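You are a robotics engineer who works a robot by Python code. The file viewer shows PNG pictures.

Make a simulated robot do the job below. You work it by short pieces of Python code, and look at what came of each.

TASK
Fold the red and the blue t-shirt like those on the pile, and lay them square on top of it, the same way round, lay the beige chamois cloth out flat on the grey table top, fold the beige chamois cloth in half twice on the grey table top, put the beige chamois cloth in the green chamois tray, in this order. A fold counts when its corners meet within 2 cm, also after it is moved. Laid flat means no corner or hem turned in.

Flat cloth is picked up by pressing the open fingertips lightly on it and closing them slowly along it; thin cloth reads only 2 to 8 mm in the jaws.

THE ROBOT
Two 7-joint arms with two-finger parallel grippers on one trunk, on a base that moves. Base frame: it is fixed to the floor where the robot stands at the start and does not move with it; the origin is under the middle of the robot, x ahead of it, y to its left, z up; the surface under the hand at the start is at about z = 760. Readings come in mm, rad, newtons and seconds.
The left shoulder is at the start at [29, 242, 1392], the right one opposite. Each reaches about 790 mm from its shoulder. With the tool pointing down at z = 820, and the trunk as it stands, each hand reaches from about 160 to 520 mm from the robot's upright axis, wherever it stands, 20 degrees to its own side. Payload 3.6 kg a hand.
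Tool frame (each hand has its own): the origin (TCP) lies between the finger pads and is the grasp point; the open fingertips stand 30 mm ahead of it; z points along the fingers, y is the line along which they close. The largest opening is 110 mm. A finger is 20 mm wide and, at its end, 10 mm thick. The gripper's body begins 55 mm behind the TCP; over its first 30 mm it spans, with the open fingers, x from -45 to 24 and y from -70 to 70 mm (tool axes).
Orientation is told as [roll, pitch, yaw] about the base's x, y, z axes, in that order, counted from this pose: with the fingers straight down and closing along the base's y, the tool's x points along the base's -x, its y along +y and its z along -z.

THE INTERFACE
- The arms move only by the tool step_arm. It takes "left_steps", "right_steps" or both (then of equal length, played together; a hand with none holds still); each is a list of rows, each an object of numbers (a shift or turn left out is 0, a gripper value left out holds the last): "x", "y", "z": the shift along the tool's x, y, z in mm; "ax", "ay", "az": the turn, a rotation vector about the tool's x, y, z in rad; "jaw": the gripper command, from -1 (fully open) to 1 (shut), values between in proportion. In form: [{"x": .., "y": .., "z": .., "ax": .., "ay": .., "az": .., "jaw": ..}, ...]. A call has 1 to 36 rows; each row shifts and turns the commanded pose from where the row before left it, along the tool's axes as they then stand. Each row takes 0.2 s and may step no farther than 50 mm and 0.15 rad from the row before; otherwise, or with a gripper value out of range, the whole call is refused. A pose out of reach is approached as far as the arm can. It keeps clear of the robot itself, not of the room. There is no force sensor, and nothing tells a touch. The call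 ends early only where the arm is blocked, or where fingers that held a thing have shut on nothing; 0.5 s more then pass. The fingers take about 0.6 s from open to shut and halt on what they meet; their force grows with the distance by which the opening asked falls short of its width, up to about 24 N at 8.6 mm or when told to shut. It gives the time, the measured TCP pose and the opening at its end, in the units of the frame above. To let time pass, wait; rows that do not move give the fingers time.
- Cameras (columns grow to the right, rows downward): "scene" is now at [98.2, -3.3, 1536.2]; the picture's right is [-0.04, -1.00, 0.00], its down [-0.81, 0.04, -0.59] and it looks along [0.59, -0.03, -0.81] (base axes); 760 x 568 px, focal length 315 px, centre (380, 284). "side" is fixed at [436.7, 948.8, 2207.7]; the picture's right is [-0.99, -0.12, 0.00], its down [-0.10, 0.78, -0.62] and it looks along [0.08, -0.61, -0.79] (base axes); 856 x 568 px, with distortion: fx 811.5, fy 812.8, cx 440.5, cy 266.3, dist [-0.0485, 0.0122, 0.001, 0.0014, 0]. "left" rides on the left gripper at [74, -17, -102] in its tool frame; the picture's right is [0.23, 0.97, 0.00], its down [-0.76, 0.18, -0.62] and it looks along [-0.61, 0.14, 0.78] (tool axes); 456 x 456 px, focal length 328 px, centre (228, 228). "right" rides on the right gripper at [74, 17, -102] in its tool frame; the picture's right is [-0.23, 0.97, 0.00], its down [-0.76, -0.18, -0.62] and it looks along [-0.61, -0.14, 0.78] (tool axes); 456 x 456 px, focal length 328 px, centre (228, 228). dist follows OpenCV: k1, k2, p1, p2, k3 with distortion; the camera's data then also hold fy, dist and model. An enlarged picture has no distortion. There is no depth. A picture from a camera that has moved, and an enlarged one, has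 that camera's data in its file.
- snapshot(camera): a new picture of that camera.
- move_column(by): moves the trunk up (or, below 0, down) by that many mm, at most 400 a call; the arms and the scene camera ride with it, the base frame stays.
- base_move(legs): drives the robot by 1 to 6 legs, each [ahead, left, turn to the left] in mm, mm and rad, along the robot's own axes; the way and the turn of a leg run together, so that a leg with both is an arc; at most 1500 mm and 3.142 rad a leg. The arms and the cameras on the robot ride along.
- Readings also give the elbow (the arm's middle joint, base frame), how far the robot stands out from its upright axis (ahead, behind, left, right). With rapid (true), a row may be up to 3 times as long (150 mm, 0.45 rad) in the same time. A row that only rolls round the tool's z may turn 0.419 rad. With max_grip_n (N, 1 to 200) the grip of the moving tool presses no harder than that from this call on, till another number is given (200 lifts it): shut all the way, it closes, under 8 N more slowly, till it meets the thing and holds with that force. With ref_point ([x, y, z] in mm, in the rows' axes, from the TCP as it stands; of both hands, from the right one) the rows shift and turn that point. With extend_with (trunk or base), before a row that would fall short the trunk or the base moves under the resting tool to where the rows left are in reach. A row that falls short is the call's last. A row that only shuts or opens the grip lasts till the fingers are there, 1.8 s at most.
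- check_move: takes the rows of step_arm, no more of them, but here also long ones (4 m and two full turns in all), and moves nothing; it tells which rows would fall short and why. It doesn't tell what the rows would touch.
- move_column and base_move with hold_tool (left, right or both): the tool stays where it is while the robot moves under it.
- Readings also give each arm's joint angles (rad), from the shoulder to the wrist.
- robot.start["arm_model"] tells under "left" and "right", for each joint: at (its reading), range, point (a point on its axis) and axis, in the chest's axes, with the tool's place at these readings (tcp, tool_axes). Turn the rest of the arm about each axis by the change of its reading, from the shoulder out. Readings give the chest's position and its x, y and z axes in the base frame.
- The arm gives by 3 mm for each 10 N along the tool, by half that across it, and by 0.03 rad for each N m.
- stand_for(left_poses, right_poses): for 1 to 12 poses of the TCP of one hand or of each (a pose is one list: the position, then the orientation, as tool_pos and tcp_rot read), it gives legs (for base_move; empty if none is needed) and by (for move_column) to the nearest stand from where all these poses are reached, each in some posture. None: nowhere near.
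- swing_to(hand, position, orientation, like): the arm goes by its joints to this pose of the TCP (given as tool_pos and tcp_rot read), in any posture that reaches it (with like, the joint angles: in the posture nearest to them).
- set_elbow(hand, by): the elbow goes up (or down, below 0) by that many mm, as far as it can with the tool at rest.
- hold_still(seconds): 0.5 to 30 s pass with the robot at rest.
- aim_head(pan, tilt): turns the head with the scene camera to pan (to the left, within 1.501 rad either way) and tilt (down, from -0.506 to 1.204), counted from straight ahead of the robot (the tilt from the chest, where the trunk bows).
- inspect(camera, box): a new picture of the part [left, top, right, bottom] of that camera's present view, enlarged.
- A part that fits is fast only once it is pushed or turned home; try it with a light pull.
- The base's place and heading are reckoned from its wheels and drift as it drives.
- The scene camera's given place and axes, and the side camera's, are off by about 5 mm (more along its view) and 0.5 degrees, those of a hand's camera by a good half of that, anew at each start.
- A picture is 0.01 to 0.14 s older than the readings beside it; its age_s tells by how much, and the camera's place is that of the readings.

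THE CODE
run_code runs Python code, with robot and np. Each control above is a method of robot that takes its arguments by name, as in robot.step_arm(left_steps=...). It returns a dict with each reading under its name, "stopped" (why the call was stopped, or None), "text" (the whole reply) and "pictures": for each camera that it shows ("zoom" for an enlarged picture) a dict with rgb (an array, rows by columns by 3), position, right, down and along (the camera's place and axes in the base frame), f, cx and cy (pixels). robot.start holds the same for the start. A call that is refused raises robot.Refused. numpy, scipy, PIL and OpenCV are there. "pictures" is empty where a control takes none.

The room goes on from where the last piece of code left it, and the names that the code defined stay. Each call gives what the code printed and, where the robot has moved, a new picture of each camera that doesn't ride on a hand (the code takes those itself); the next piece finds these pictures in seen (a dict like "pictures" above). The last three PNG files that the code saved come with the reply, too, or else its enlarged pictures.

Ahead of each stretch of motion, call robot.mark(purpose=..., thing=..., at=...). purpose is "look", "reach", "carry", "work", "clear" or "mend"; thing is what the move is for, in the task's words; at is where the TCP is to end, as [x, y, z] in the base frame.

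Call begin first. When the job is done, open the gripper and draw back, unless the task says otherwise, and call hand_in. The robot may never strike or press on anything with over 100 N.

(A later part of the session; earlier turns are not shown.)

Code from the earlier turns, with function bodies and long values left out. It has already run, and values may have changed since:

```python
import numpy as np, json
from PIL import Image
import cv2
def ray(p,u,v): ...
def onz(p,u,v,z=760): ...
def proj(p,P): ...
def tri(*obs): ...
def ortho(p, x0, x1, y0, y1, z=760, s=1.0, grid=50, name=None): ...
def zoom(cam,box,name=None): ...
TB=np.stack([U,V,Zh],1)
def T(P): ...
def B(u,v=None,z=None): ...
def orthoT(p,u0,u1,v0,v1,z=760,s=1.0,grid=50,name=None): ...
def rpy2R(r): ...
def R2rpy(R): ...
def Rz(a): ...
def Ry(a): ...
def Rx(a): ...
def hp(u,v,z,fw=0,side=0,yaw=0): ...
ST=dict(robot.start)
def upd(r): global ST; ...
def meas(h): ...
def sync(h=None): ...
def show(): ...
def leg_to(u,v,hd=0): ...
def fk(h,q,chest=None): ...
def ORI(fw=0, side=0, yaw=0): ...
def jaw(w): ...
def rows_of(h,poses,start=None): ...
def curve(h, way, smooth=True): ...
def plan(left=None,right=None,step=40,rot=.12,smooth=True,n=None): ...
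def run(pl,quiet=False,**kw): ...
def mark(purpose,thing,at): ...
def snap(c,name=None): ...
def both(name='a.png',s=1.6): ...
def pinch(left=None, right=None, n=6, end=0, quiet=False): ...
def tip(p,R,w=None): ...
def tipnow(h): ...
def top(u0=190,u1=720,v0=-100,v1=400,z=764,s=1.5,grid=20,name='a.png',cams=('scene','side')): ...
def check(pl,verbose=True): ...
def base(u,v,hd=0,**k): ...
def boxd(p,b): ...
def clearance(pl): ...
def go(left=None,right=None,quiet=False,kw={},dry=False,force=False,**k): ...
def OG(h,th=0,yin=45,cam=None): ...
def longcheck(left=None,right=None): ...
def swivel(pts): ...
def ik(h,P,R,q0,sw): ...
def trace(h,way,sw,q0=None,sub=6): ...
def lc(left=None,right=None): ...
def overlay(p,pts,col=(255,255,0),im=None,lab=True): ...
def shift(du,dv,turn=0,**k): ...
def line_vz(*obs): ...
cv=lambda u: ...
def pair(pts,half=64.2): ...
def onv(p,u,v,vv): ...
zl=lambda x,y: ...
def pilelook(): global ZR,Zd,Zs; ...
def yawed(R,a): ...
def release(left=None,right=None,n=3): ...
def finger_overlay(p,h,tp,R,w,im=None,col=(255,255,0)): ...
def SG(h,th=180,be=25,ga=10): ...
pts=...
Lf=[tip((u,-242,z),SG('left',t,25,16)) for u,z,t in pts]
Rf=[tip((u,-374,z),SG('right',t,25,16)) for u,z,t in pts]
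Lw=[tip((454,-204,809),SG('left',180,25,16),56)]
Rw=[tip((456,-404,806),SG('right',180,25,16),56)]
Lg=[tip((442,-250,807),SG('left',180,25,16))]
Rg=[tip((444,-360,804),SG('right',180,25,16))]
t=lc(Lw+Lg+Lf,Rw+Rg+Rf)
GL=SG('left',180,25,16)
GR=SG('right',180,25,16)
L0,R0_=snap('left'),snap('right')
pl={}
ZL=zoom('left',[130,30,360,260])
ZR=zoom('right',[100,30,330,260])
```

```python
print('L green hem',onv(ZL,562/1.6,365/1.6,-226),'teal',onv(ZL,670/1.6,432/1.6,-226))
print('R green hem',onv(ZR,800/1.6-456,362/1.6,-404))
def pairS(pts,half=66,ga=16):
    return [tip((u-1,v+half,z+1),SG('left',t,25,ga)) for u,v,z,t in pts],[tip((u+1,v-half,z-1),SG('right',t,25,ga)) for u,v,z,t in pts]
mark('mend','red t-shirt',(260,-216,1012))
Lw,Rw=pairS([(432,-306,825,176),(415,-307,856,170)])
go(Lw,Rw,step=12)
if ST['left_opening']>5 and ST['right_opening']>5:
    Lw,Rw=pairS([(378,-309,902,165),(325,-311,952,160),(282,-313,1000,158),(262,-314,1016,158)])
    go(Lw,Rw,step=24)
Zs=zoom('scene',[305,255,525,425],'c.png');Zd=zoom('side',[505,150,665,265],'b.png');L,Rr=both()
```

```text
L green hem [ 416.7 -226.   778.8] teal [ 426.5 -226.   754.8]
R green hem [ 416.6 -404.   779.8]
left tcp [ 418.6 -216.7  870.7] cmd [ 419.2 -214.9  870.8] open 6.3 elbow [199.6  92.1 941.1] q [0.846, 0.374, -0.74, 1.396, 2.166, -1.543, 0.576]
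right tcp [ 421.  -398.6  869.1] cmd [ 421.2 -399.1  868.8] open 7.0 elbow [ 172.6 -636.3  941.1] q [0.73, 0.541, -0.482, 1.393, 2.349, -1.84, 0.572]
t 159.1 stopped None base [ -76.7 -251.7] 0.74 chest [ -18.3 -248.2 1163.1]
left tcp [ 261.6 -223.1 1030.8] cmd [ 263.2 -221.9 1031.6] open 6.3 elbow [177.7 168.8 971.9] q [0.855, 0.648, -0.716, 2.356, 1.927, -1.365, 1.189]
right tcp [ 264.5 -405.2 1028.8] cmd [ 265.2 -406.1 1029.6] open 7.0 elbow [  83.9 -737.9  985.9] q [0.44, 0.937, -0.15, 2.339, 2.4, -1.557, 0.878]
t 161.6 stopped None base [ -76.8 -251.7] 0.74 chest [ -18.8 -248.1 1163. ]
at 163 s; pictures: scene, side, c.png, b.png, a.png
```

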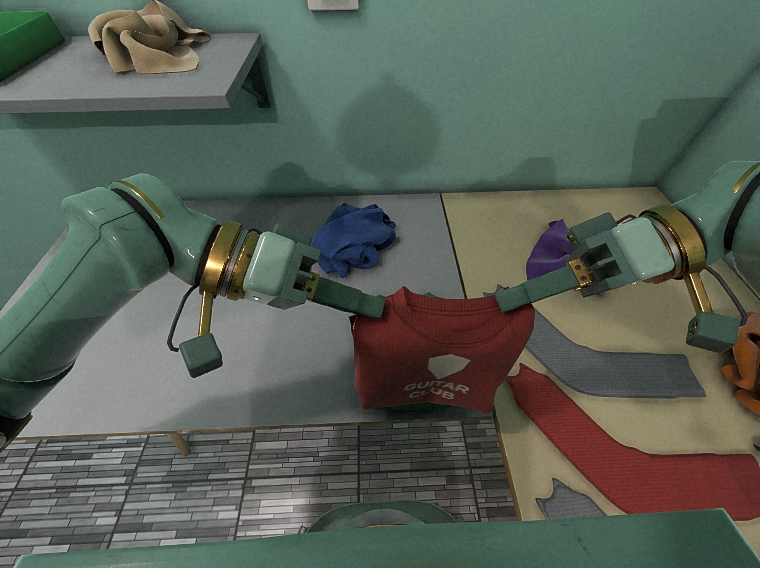

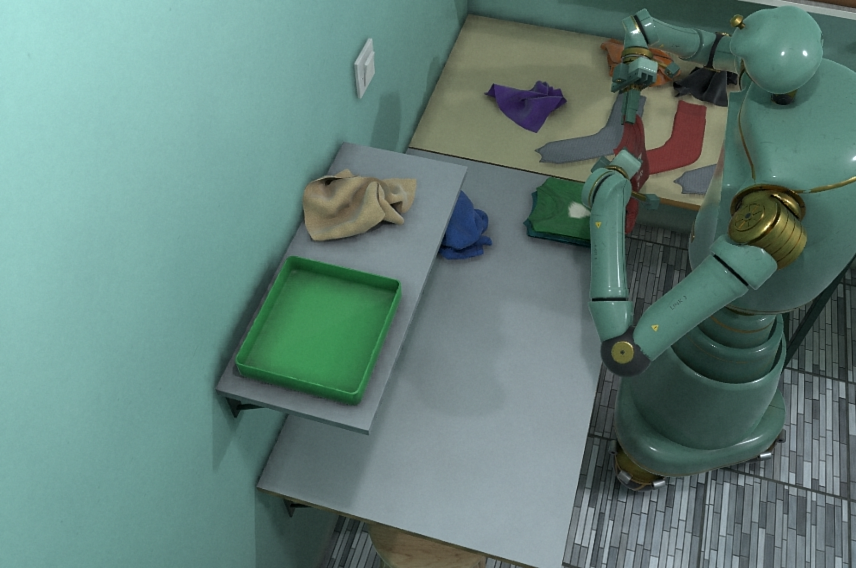

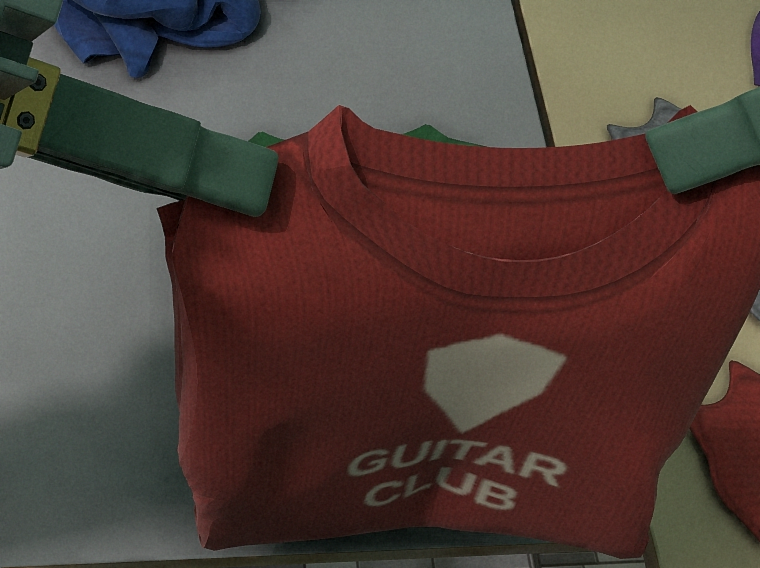

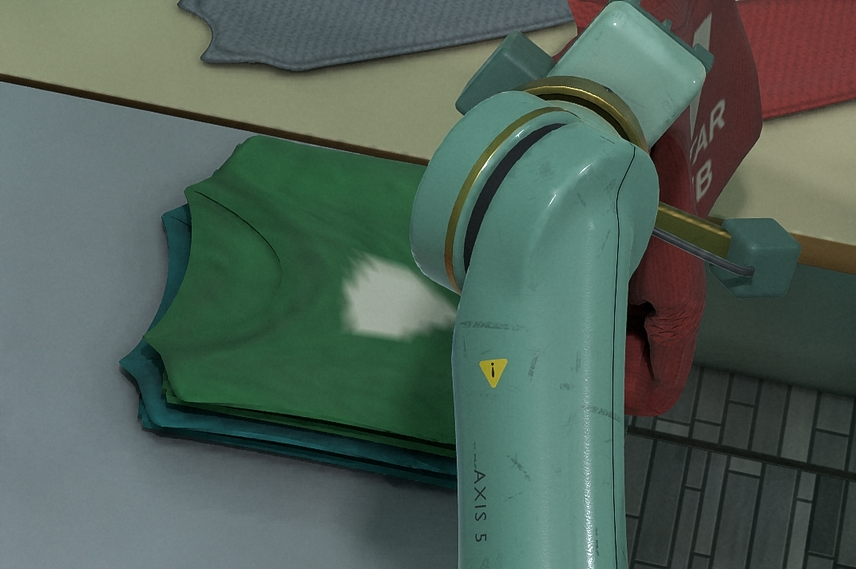

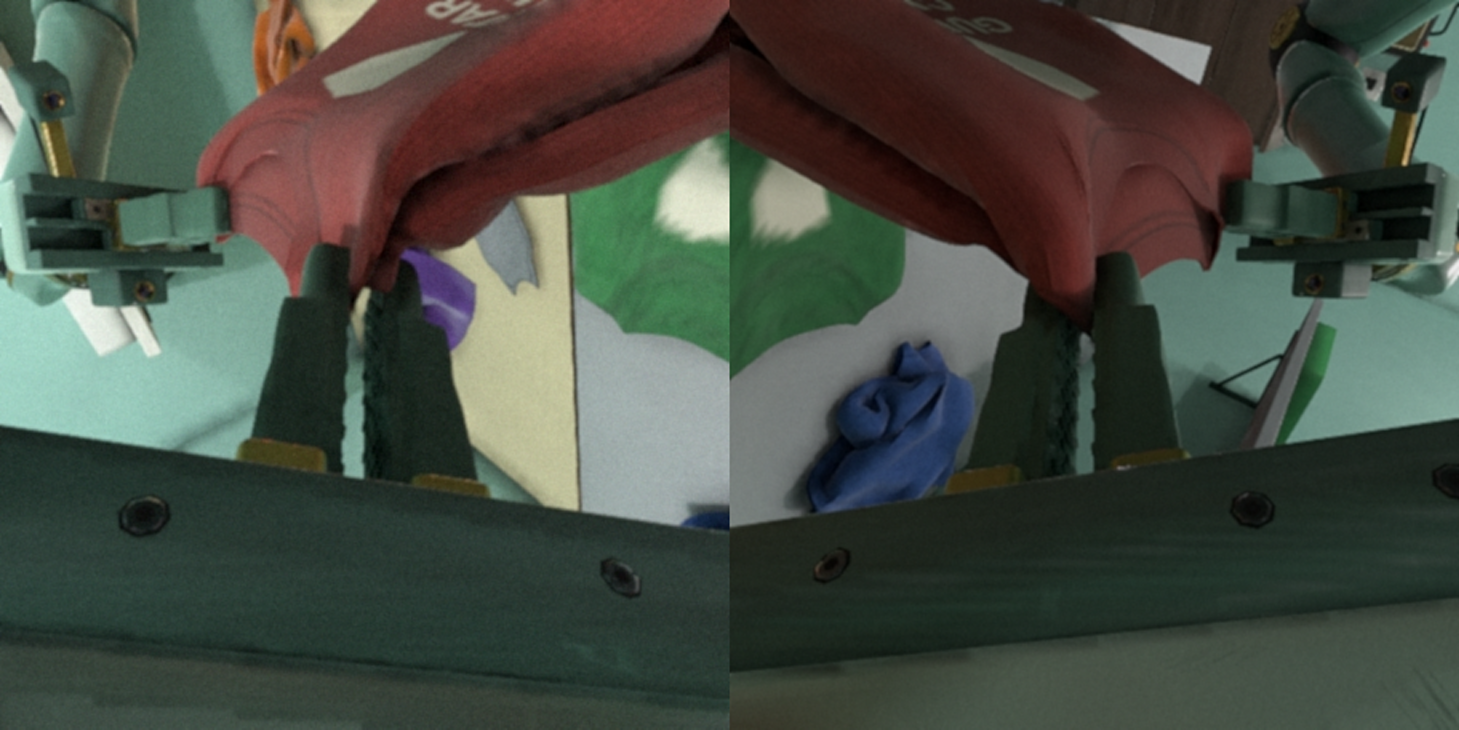

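```python
for n,o in dict(gL=[(Zs,262,132),(Zd,146,338)],gR=[(Zs,427,124),(Zd,186,189)],bot=[(Zs,207,548),(Zd,660,415)]).items():
    X,e=tri(*o);print(n,T(X),e)
print(T(onz(Zs,262,132,795)),T(onz(Zs,427,124,795)),T(onz(Zs,640,556,832)),T(onz(Zs,207,548,832)))
print('side',[T(onz(Zd,*q,z)) for q,z in[((146,338),795),((186,189),795),((120,363),772),((162,215),772),((182,397),790),((247,139),790)]])
print(tipnow('left'),tipnow('right'))
zoom('side',[600,160,660,245],'a.png');zoom('scene',[345,350,505,425],'b.png');
```

```text
gL [ 432.7 -261.   794.8] [0.5, 0.5]
gR [ 433.4 -357.9  798. ] [0.8, 0.8]
bot [ 194.1 -231.4  846. ] [2.9, 2.9]
[ 432.  -260.8  795. ] [ 434.6 -358.   795. ] [ 185.6 -412.4  832. ] [ 194.6 -230.   832. ]
side [array([ 433. , -261.3,  795. ]), array([ 434.3, -361.7,  795. ]), array([ 444. , -262.9,  772. ]), array([ 444.5, -363.4,  772. ]), array([ 409.7, -234.2,  790. ]), array([ 412.6, -408.1,  790. ])]
[ 261. -248. 1017.] [ 263. -380. 1015.]
at 164 s; pictures: a.png, b.png
```

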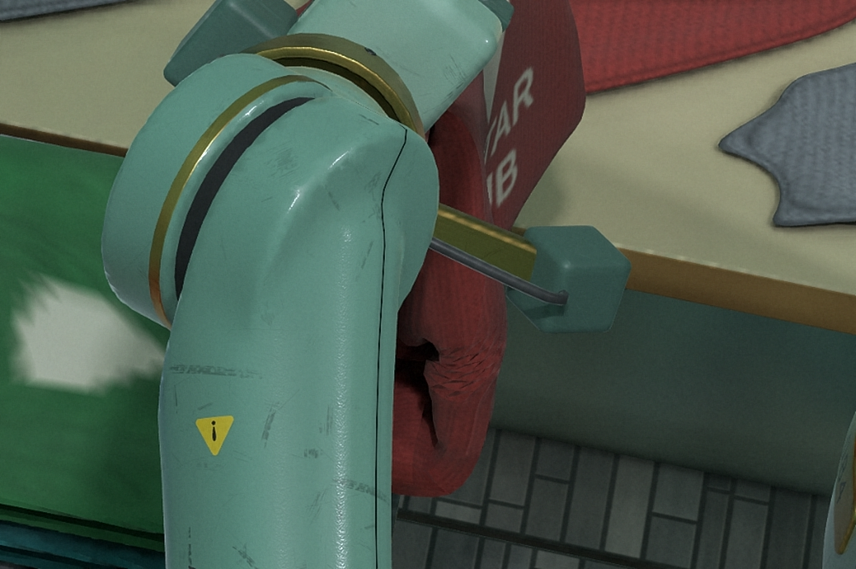

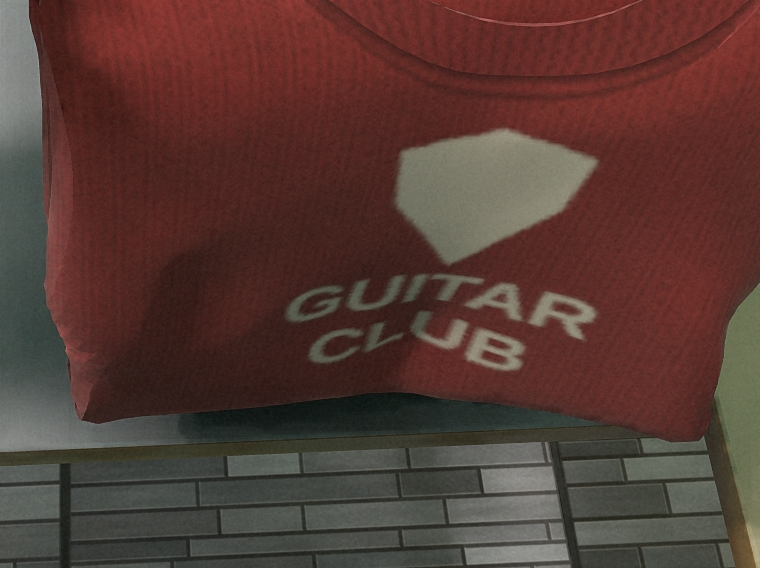

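```python
mark('carry','red t-shirt',(420,-221,830))
Lw,Rw=pairS([(276,-315,988,158),(287,-315,950,159),(325,-314,914,162),(366,-314,873,168),(399,-313,834,175),(413,-313,817,180)])
go(Lw,Rw,step=[14,16,20,20,18,10])
ps=top(u0=180,u1=520,v0=-480,v1=-150,s=2.2,z=812,name='a.png')
Zd=zoom('side',[505,165,645,260],'b.png');L,Rr=both('c.png')
```

```text
left tcp [ 418.9 -222.3  830.9] cmd [ 419.5 -220.9  830.7] open 6.3 elbow [207.9  71.  940.9] q [0.873, 0.309, -0.799, 1.171, 2.278, -1.599, 0.553]
right tcp [ 421.1 -404.6  829.2] cmd [ 421.5 -405.1  828.7] open 7.0 elbow [ 185.7 -622.1  943.1] q [0.777, 0.496, -0.555, 1.155, 2.449, -1.934, 0.578]
t 167.7 stopped None base [ -76.8 -251.7] 0.74 chest [ -18.5 -248.1 1163.1]
at 169 s; pictures: scene, side, a.png, b.png, c.png
```

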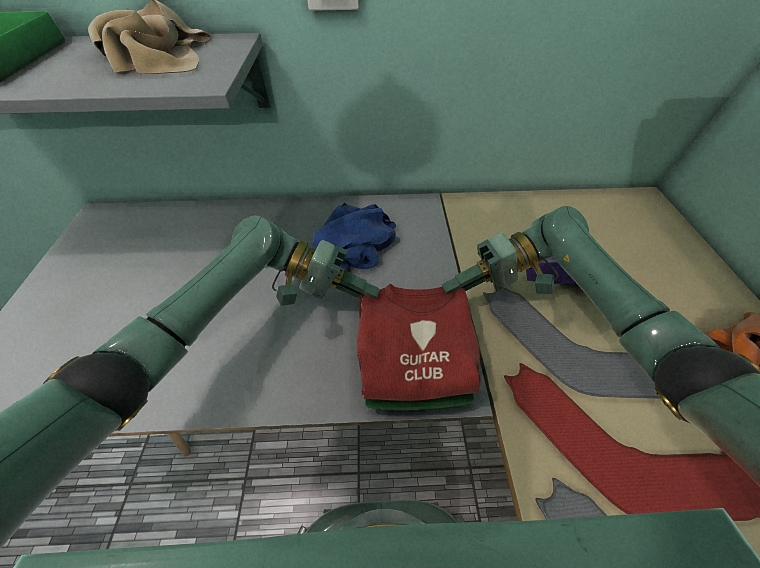

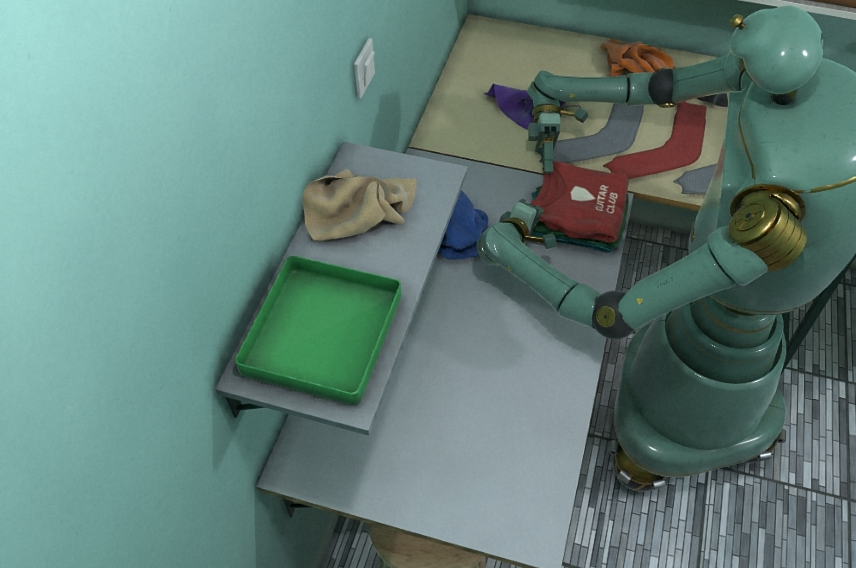

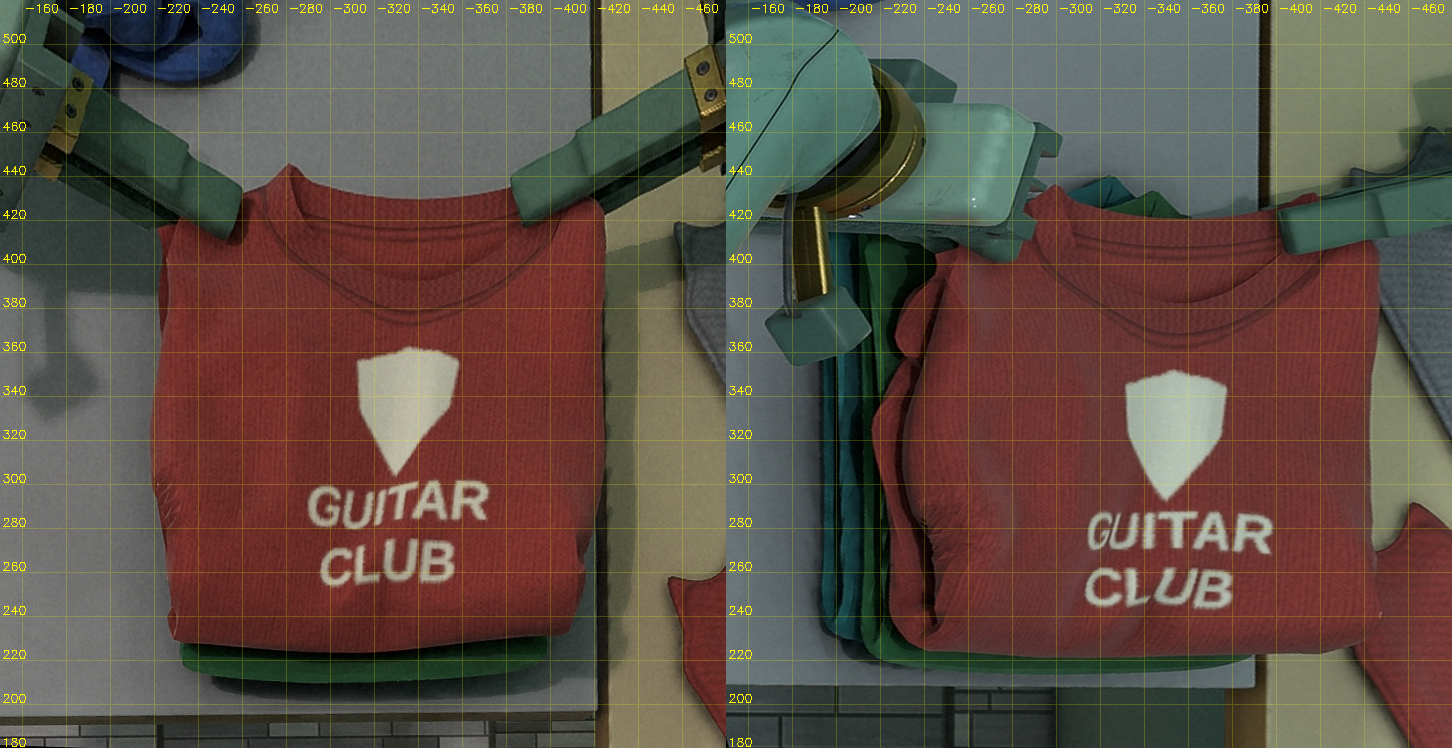

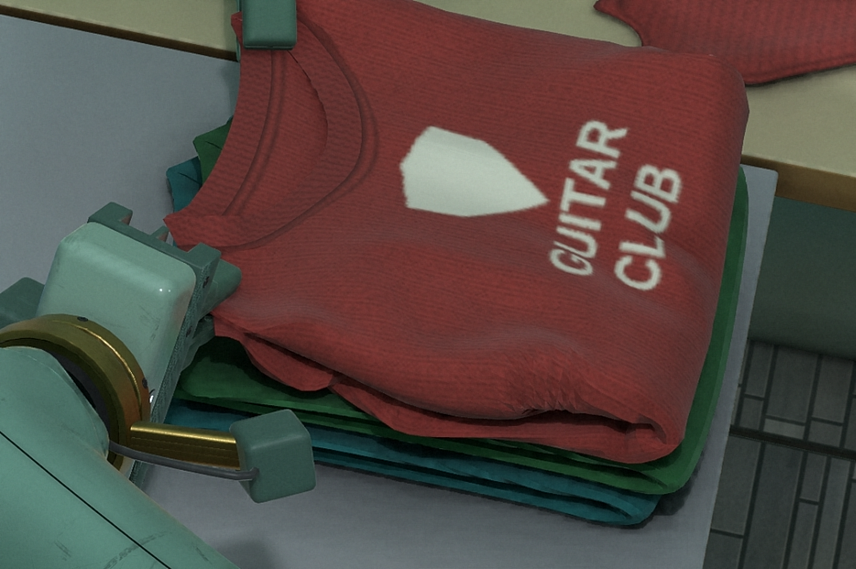

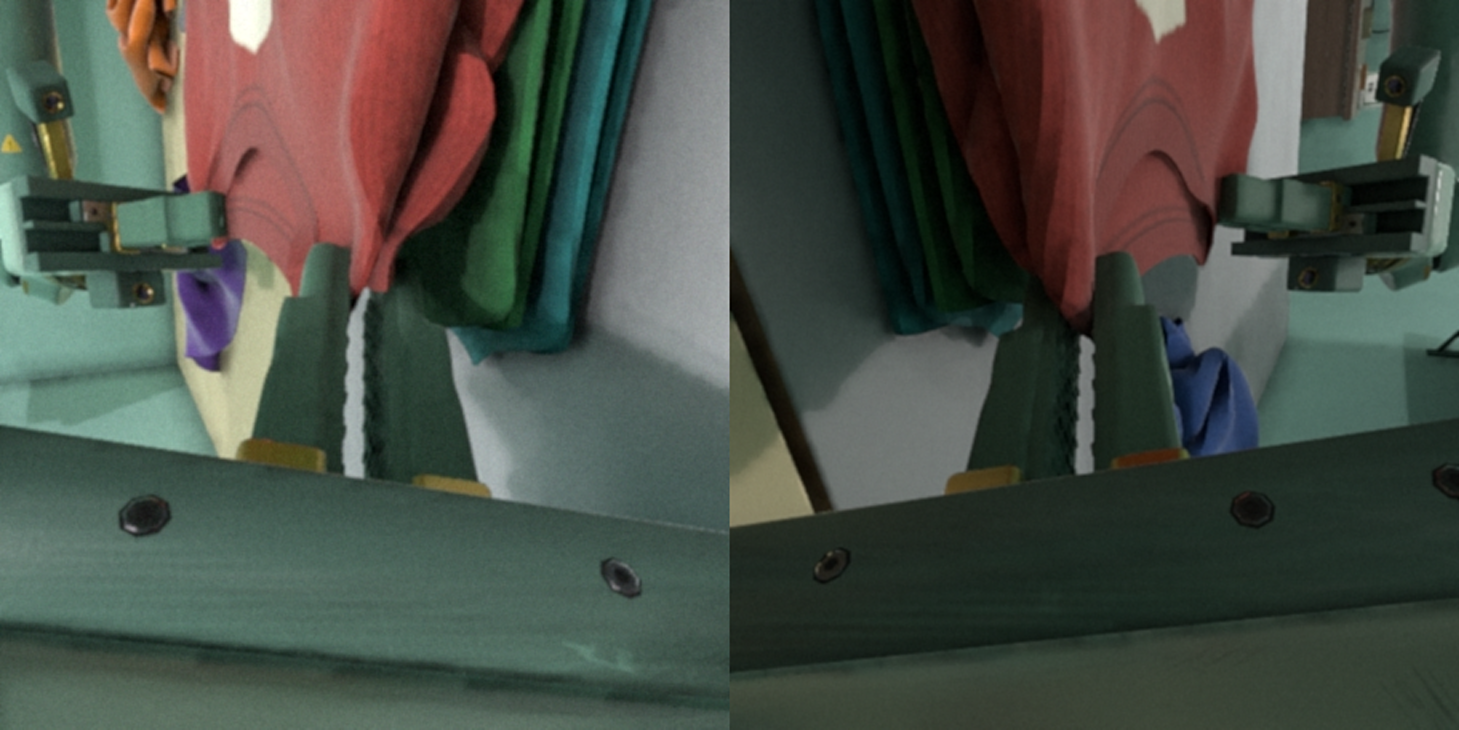

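```python
Lw,Rw=pairS([(422,-307,815,180)])
go(Lw,Rw,step=5,quiet=True)
mark('clear','red t-shirt',(445,-170,850))
release(left=19,right=19,n=1)
go(left=[tip((430,-210,820),GL,20),tip((436,-185,840),GL,26)],right=[tip((433,-408,818),GR,20),tip((438,-430,838),GR,26)],step=[10,14])
ps=top(u0=180,u1=520,v0=-480,v1=-150,s=2.2,z=815,name='a.png')
Zd=zoom('side',[505,165,645,260],'b.png');L,Rr=both('c.png')
```

```text
left tcp [ 442.3 -160.1  853. ] cmd [ 443.5 -158.9  852.7] open 26.2 elbow [216.6  98.7 962. ] q [0.935, 0.398, -0.766, 1.11, 2.421, -1.745, 0.564]
right tcp [ 444.8 -455.7  850.7] cmd [ 445.5 -456.1  850.7] open 25.9 elbow [ 203.9 -635.7  968.9] q [0.888, 0.545, -0.565, 0.998, 2.585, -2.08, 0.586]
t 176.1 stopped None base [ -76.8 -251.7] 0.74 chest [ -18.5 -248.1 1163.1]
at 176 s; pictures: scene, side, a.png, b.png, c.png
```

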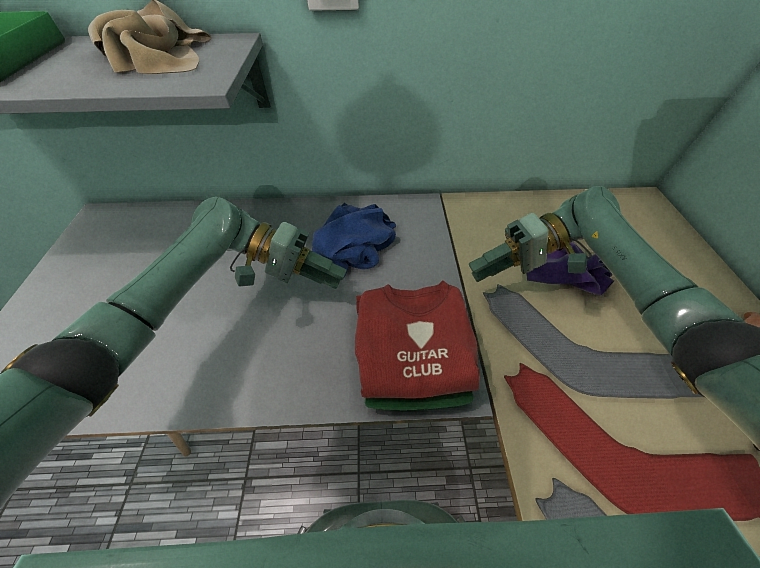

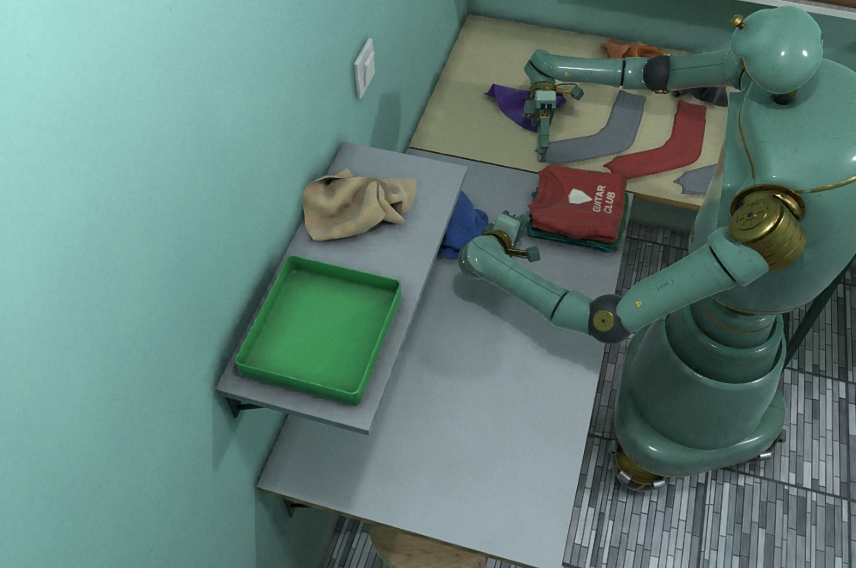

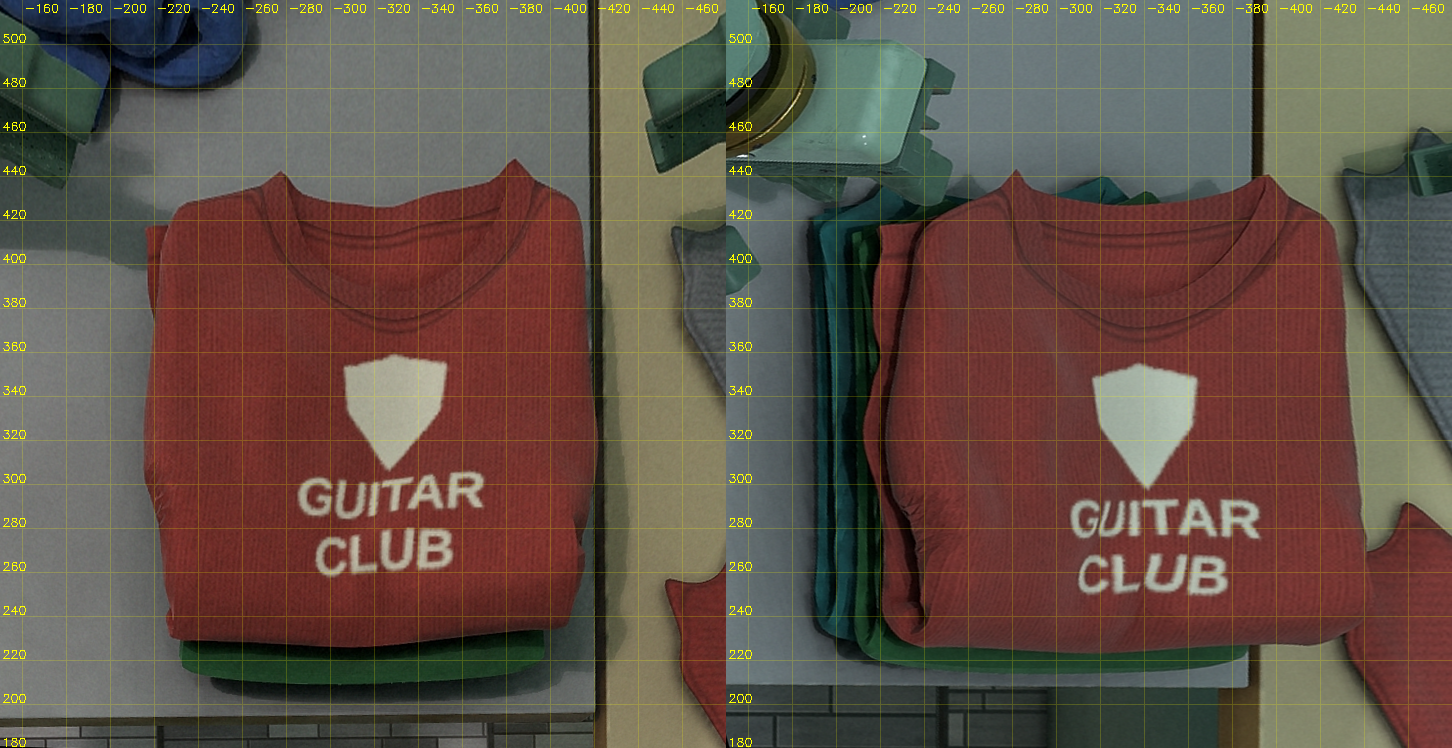

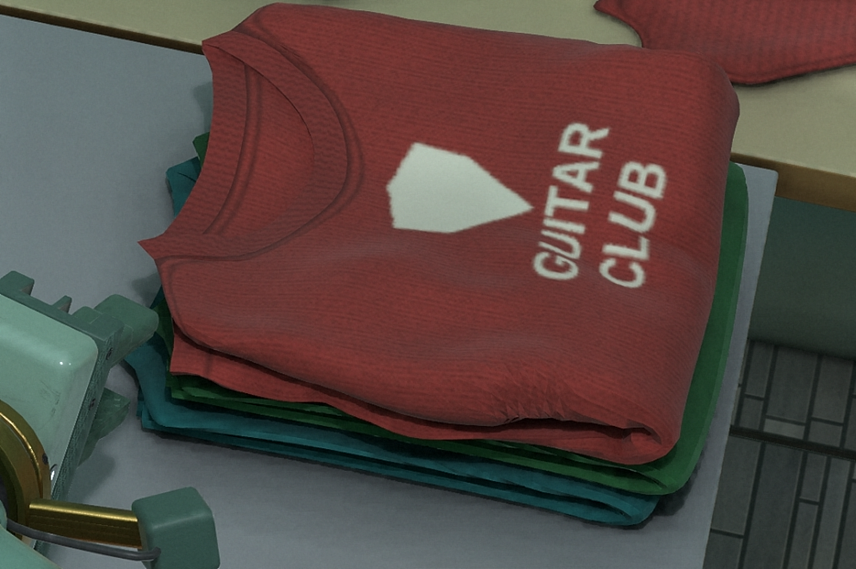

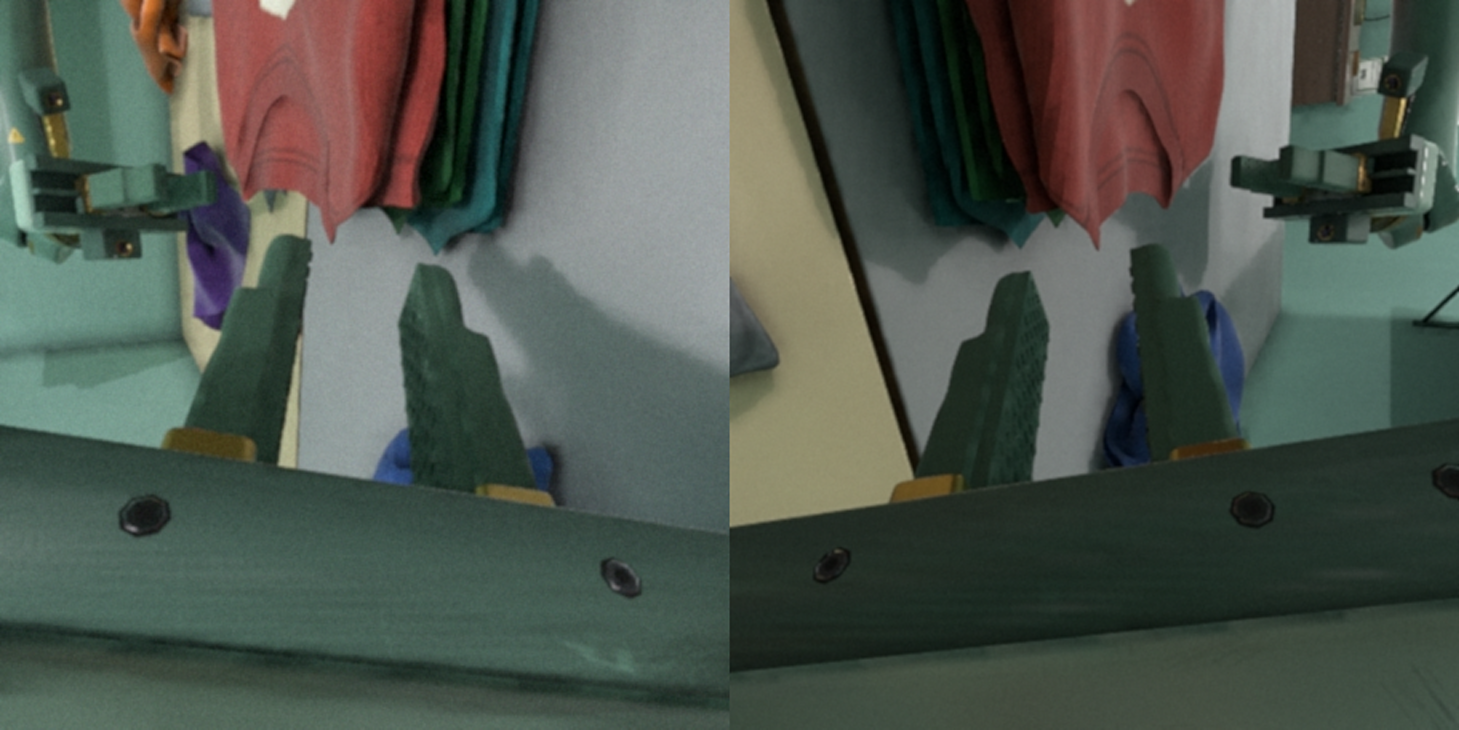

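```python
import inspect as _i, time
show()
a=snap('scene','s.png'); b=snap('side','d.png')
```

```text
left tcp [ 442.3 -160.1  853. ] cmd [ 443.5 -158.9  852.7] open 26.2 elbow [216.6  98.7 962. ] q [0.935, 0.398, -0.766, 1.11, 2.421, -1.745, 0.564]
right tcp [ 444.8 -455.7  850.7] cmd [ 445.5 -456.1  850.7] open 25.9 elbow [ 203.9 -635.7  968.9] q [0.888, 0.545, -0.565, 0.998, 2.585, -2.08, 0.586]
t 176.1 stopped None base [ -76.8 -251.7] 0.74 chest [ -18.5 -248.1 1163.1]
at 176 s; pictures: s.png, d.png
```

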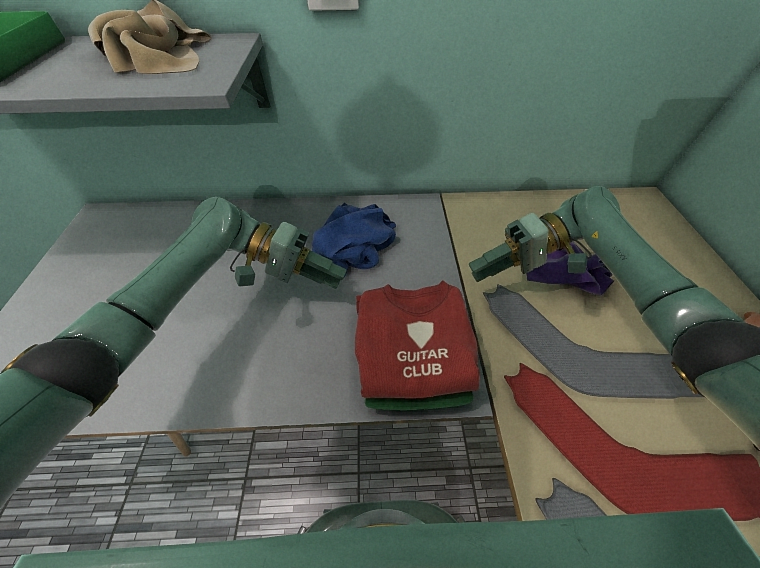

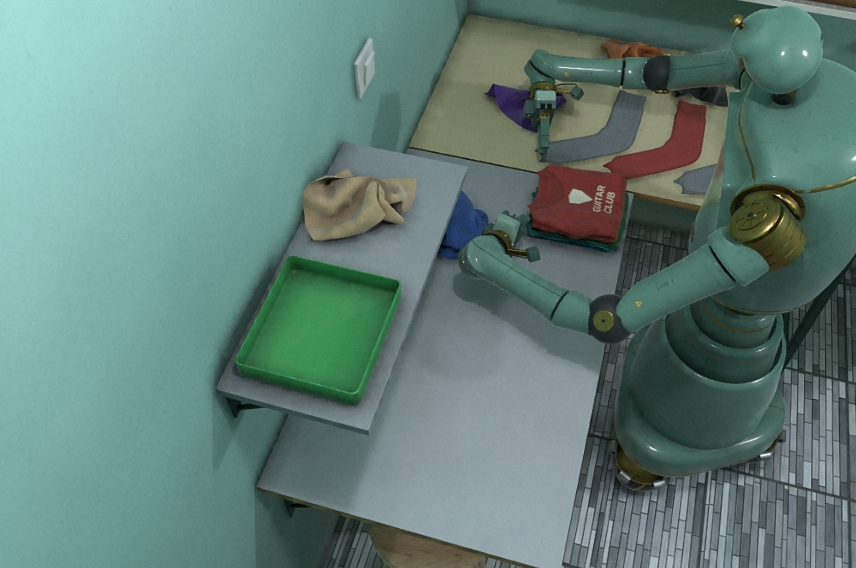

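```python
zb=zoom('scene',[295,185,415,280],'a.png'); print(zb['rgb'].shape)
L,Rr=both('b.png')
zd=zoom('side',[420,175,520,275],'c.png')
```

```text
(568, 760, 3)
at 176 s; pictures: a.png, b.png, c.png
```

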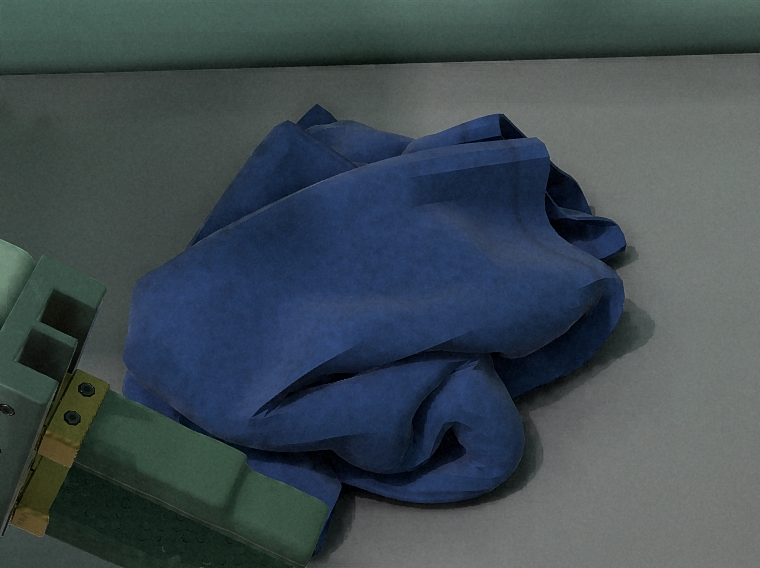

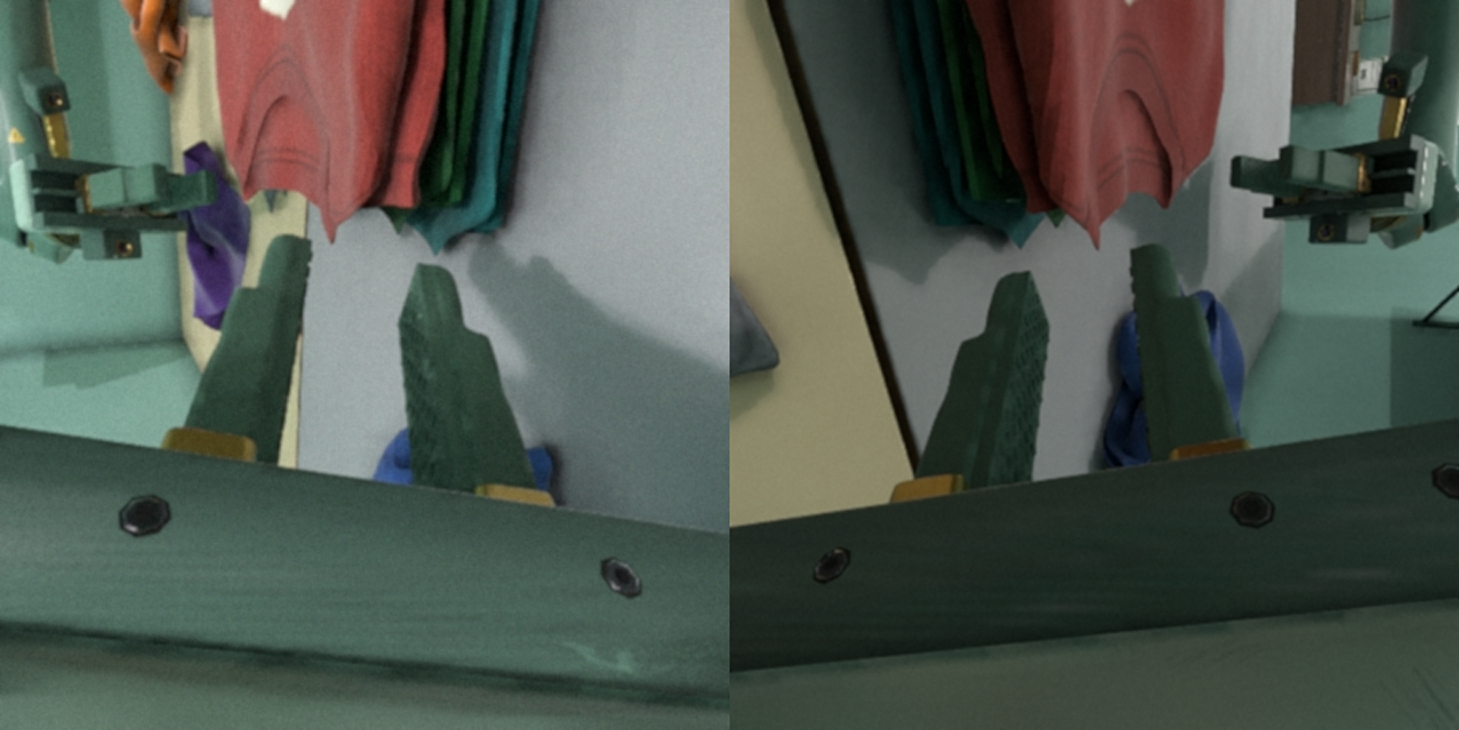

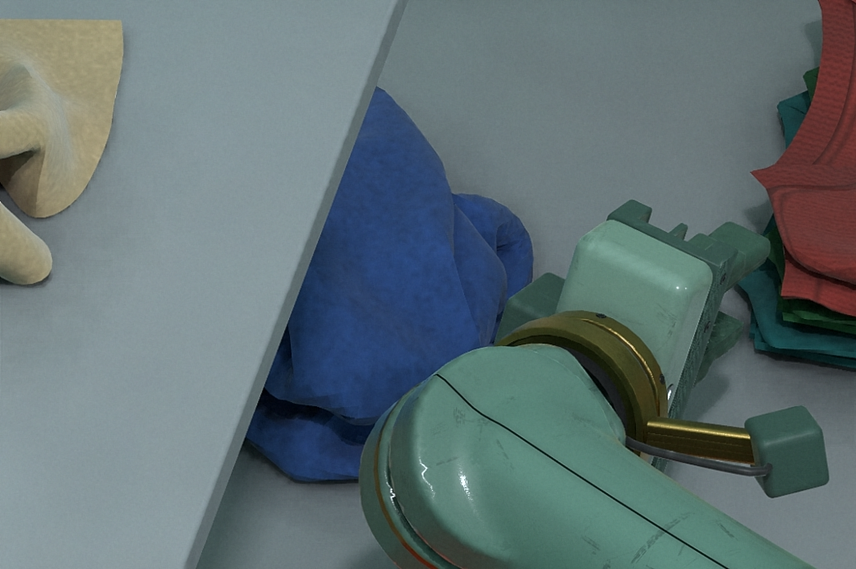

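```python
def enh(rgb,g=2.2):
    x=rgb.astype(np.float32)/255; x=np.clip(x*g,0,1)**0.85; return (x*255).astype(np.uint8)
def zavg(cam,box,n=4):
    ps=[zoom(cam,box) for i in range(n)];p=dict(ps[0]);p['rgb']=np.mean([q['rgb'].astype(np.float32) for q in ps],0).astype(np.uint8);return p
z1=zavg('scene',[355,195,405,245]);print(z1['rgb'].shape)
Image.fromarray(cv2.resize(enh(z1['rgb']),None,fx=1.7,fy=1.7,interpolation=cv2.INTER_CUBIC)).save('a.png')
zb=zavg('scene',[300,190,410,275])
Image.fromarray(cv2.resize(enh(zb['rgb']),None,fx=1.7,fy=1.7,interpolation=cv2.INTER_CUBIC)).save('b.png')
print(zb['rgb'].shape)
```

```text
(568, 760, 3)
(568, 760, 3)
at 176 s; pictures: a.png, b.png
```

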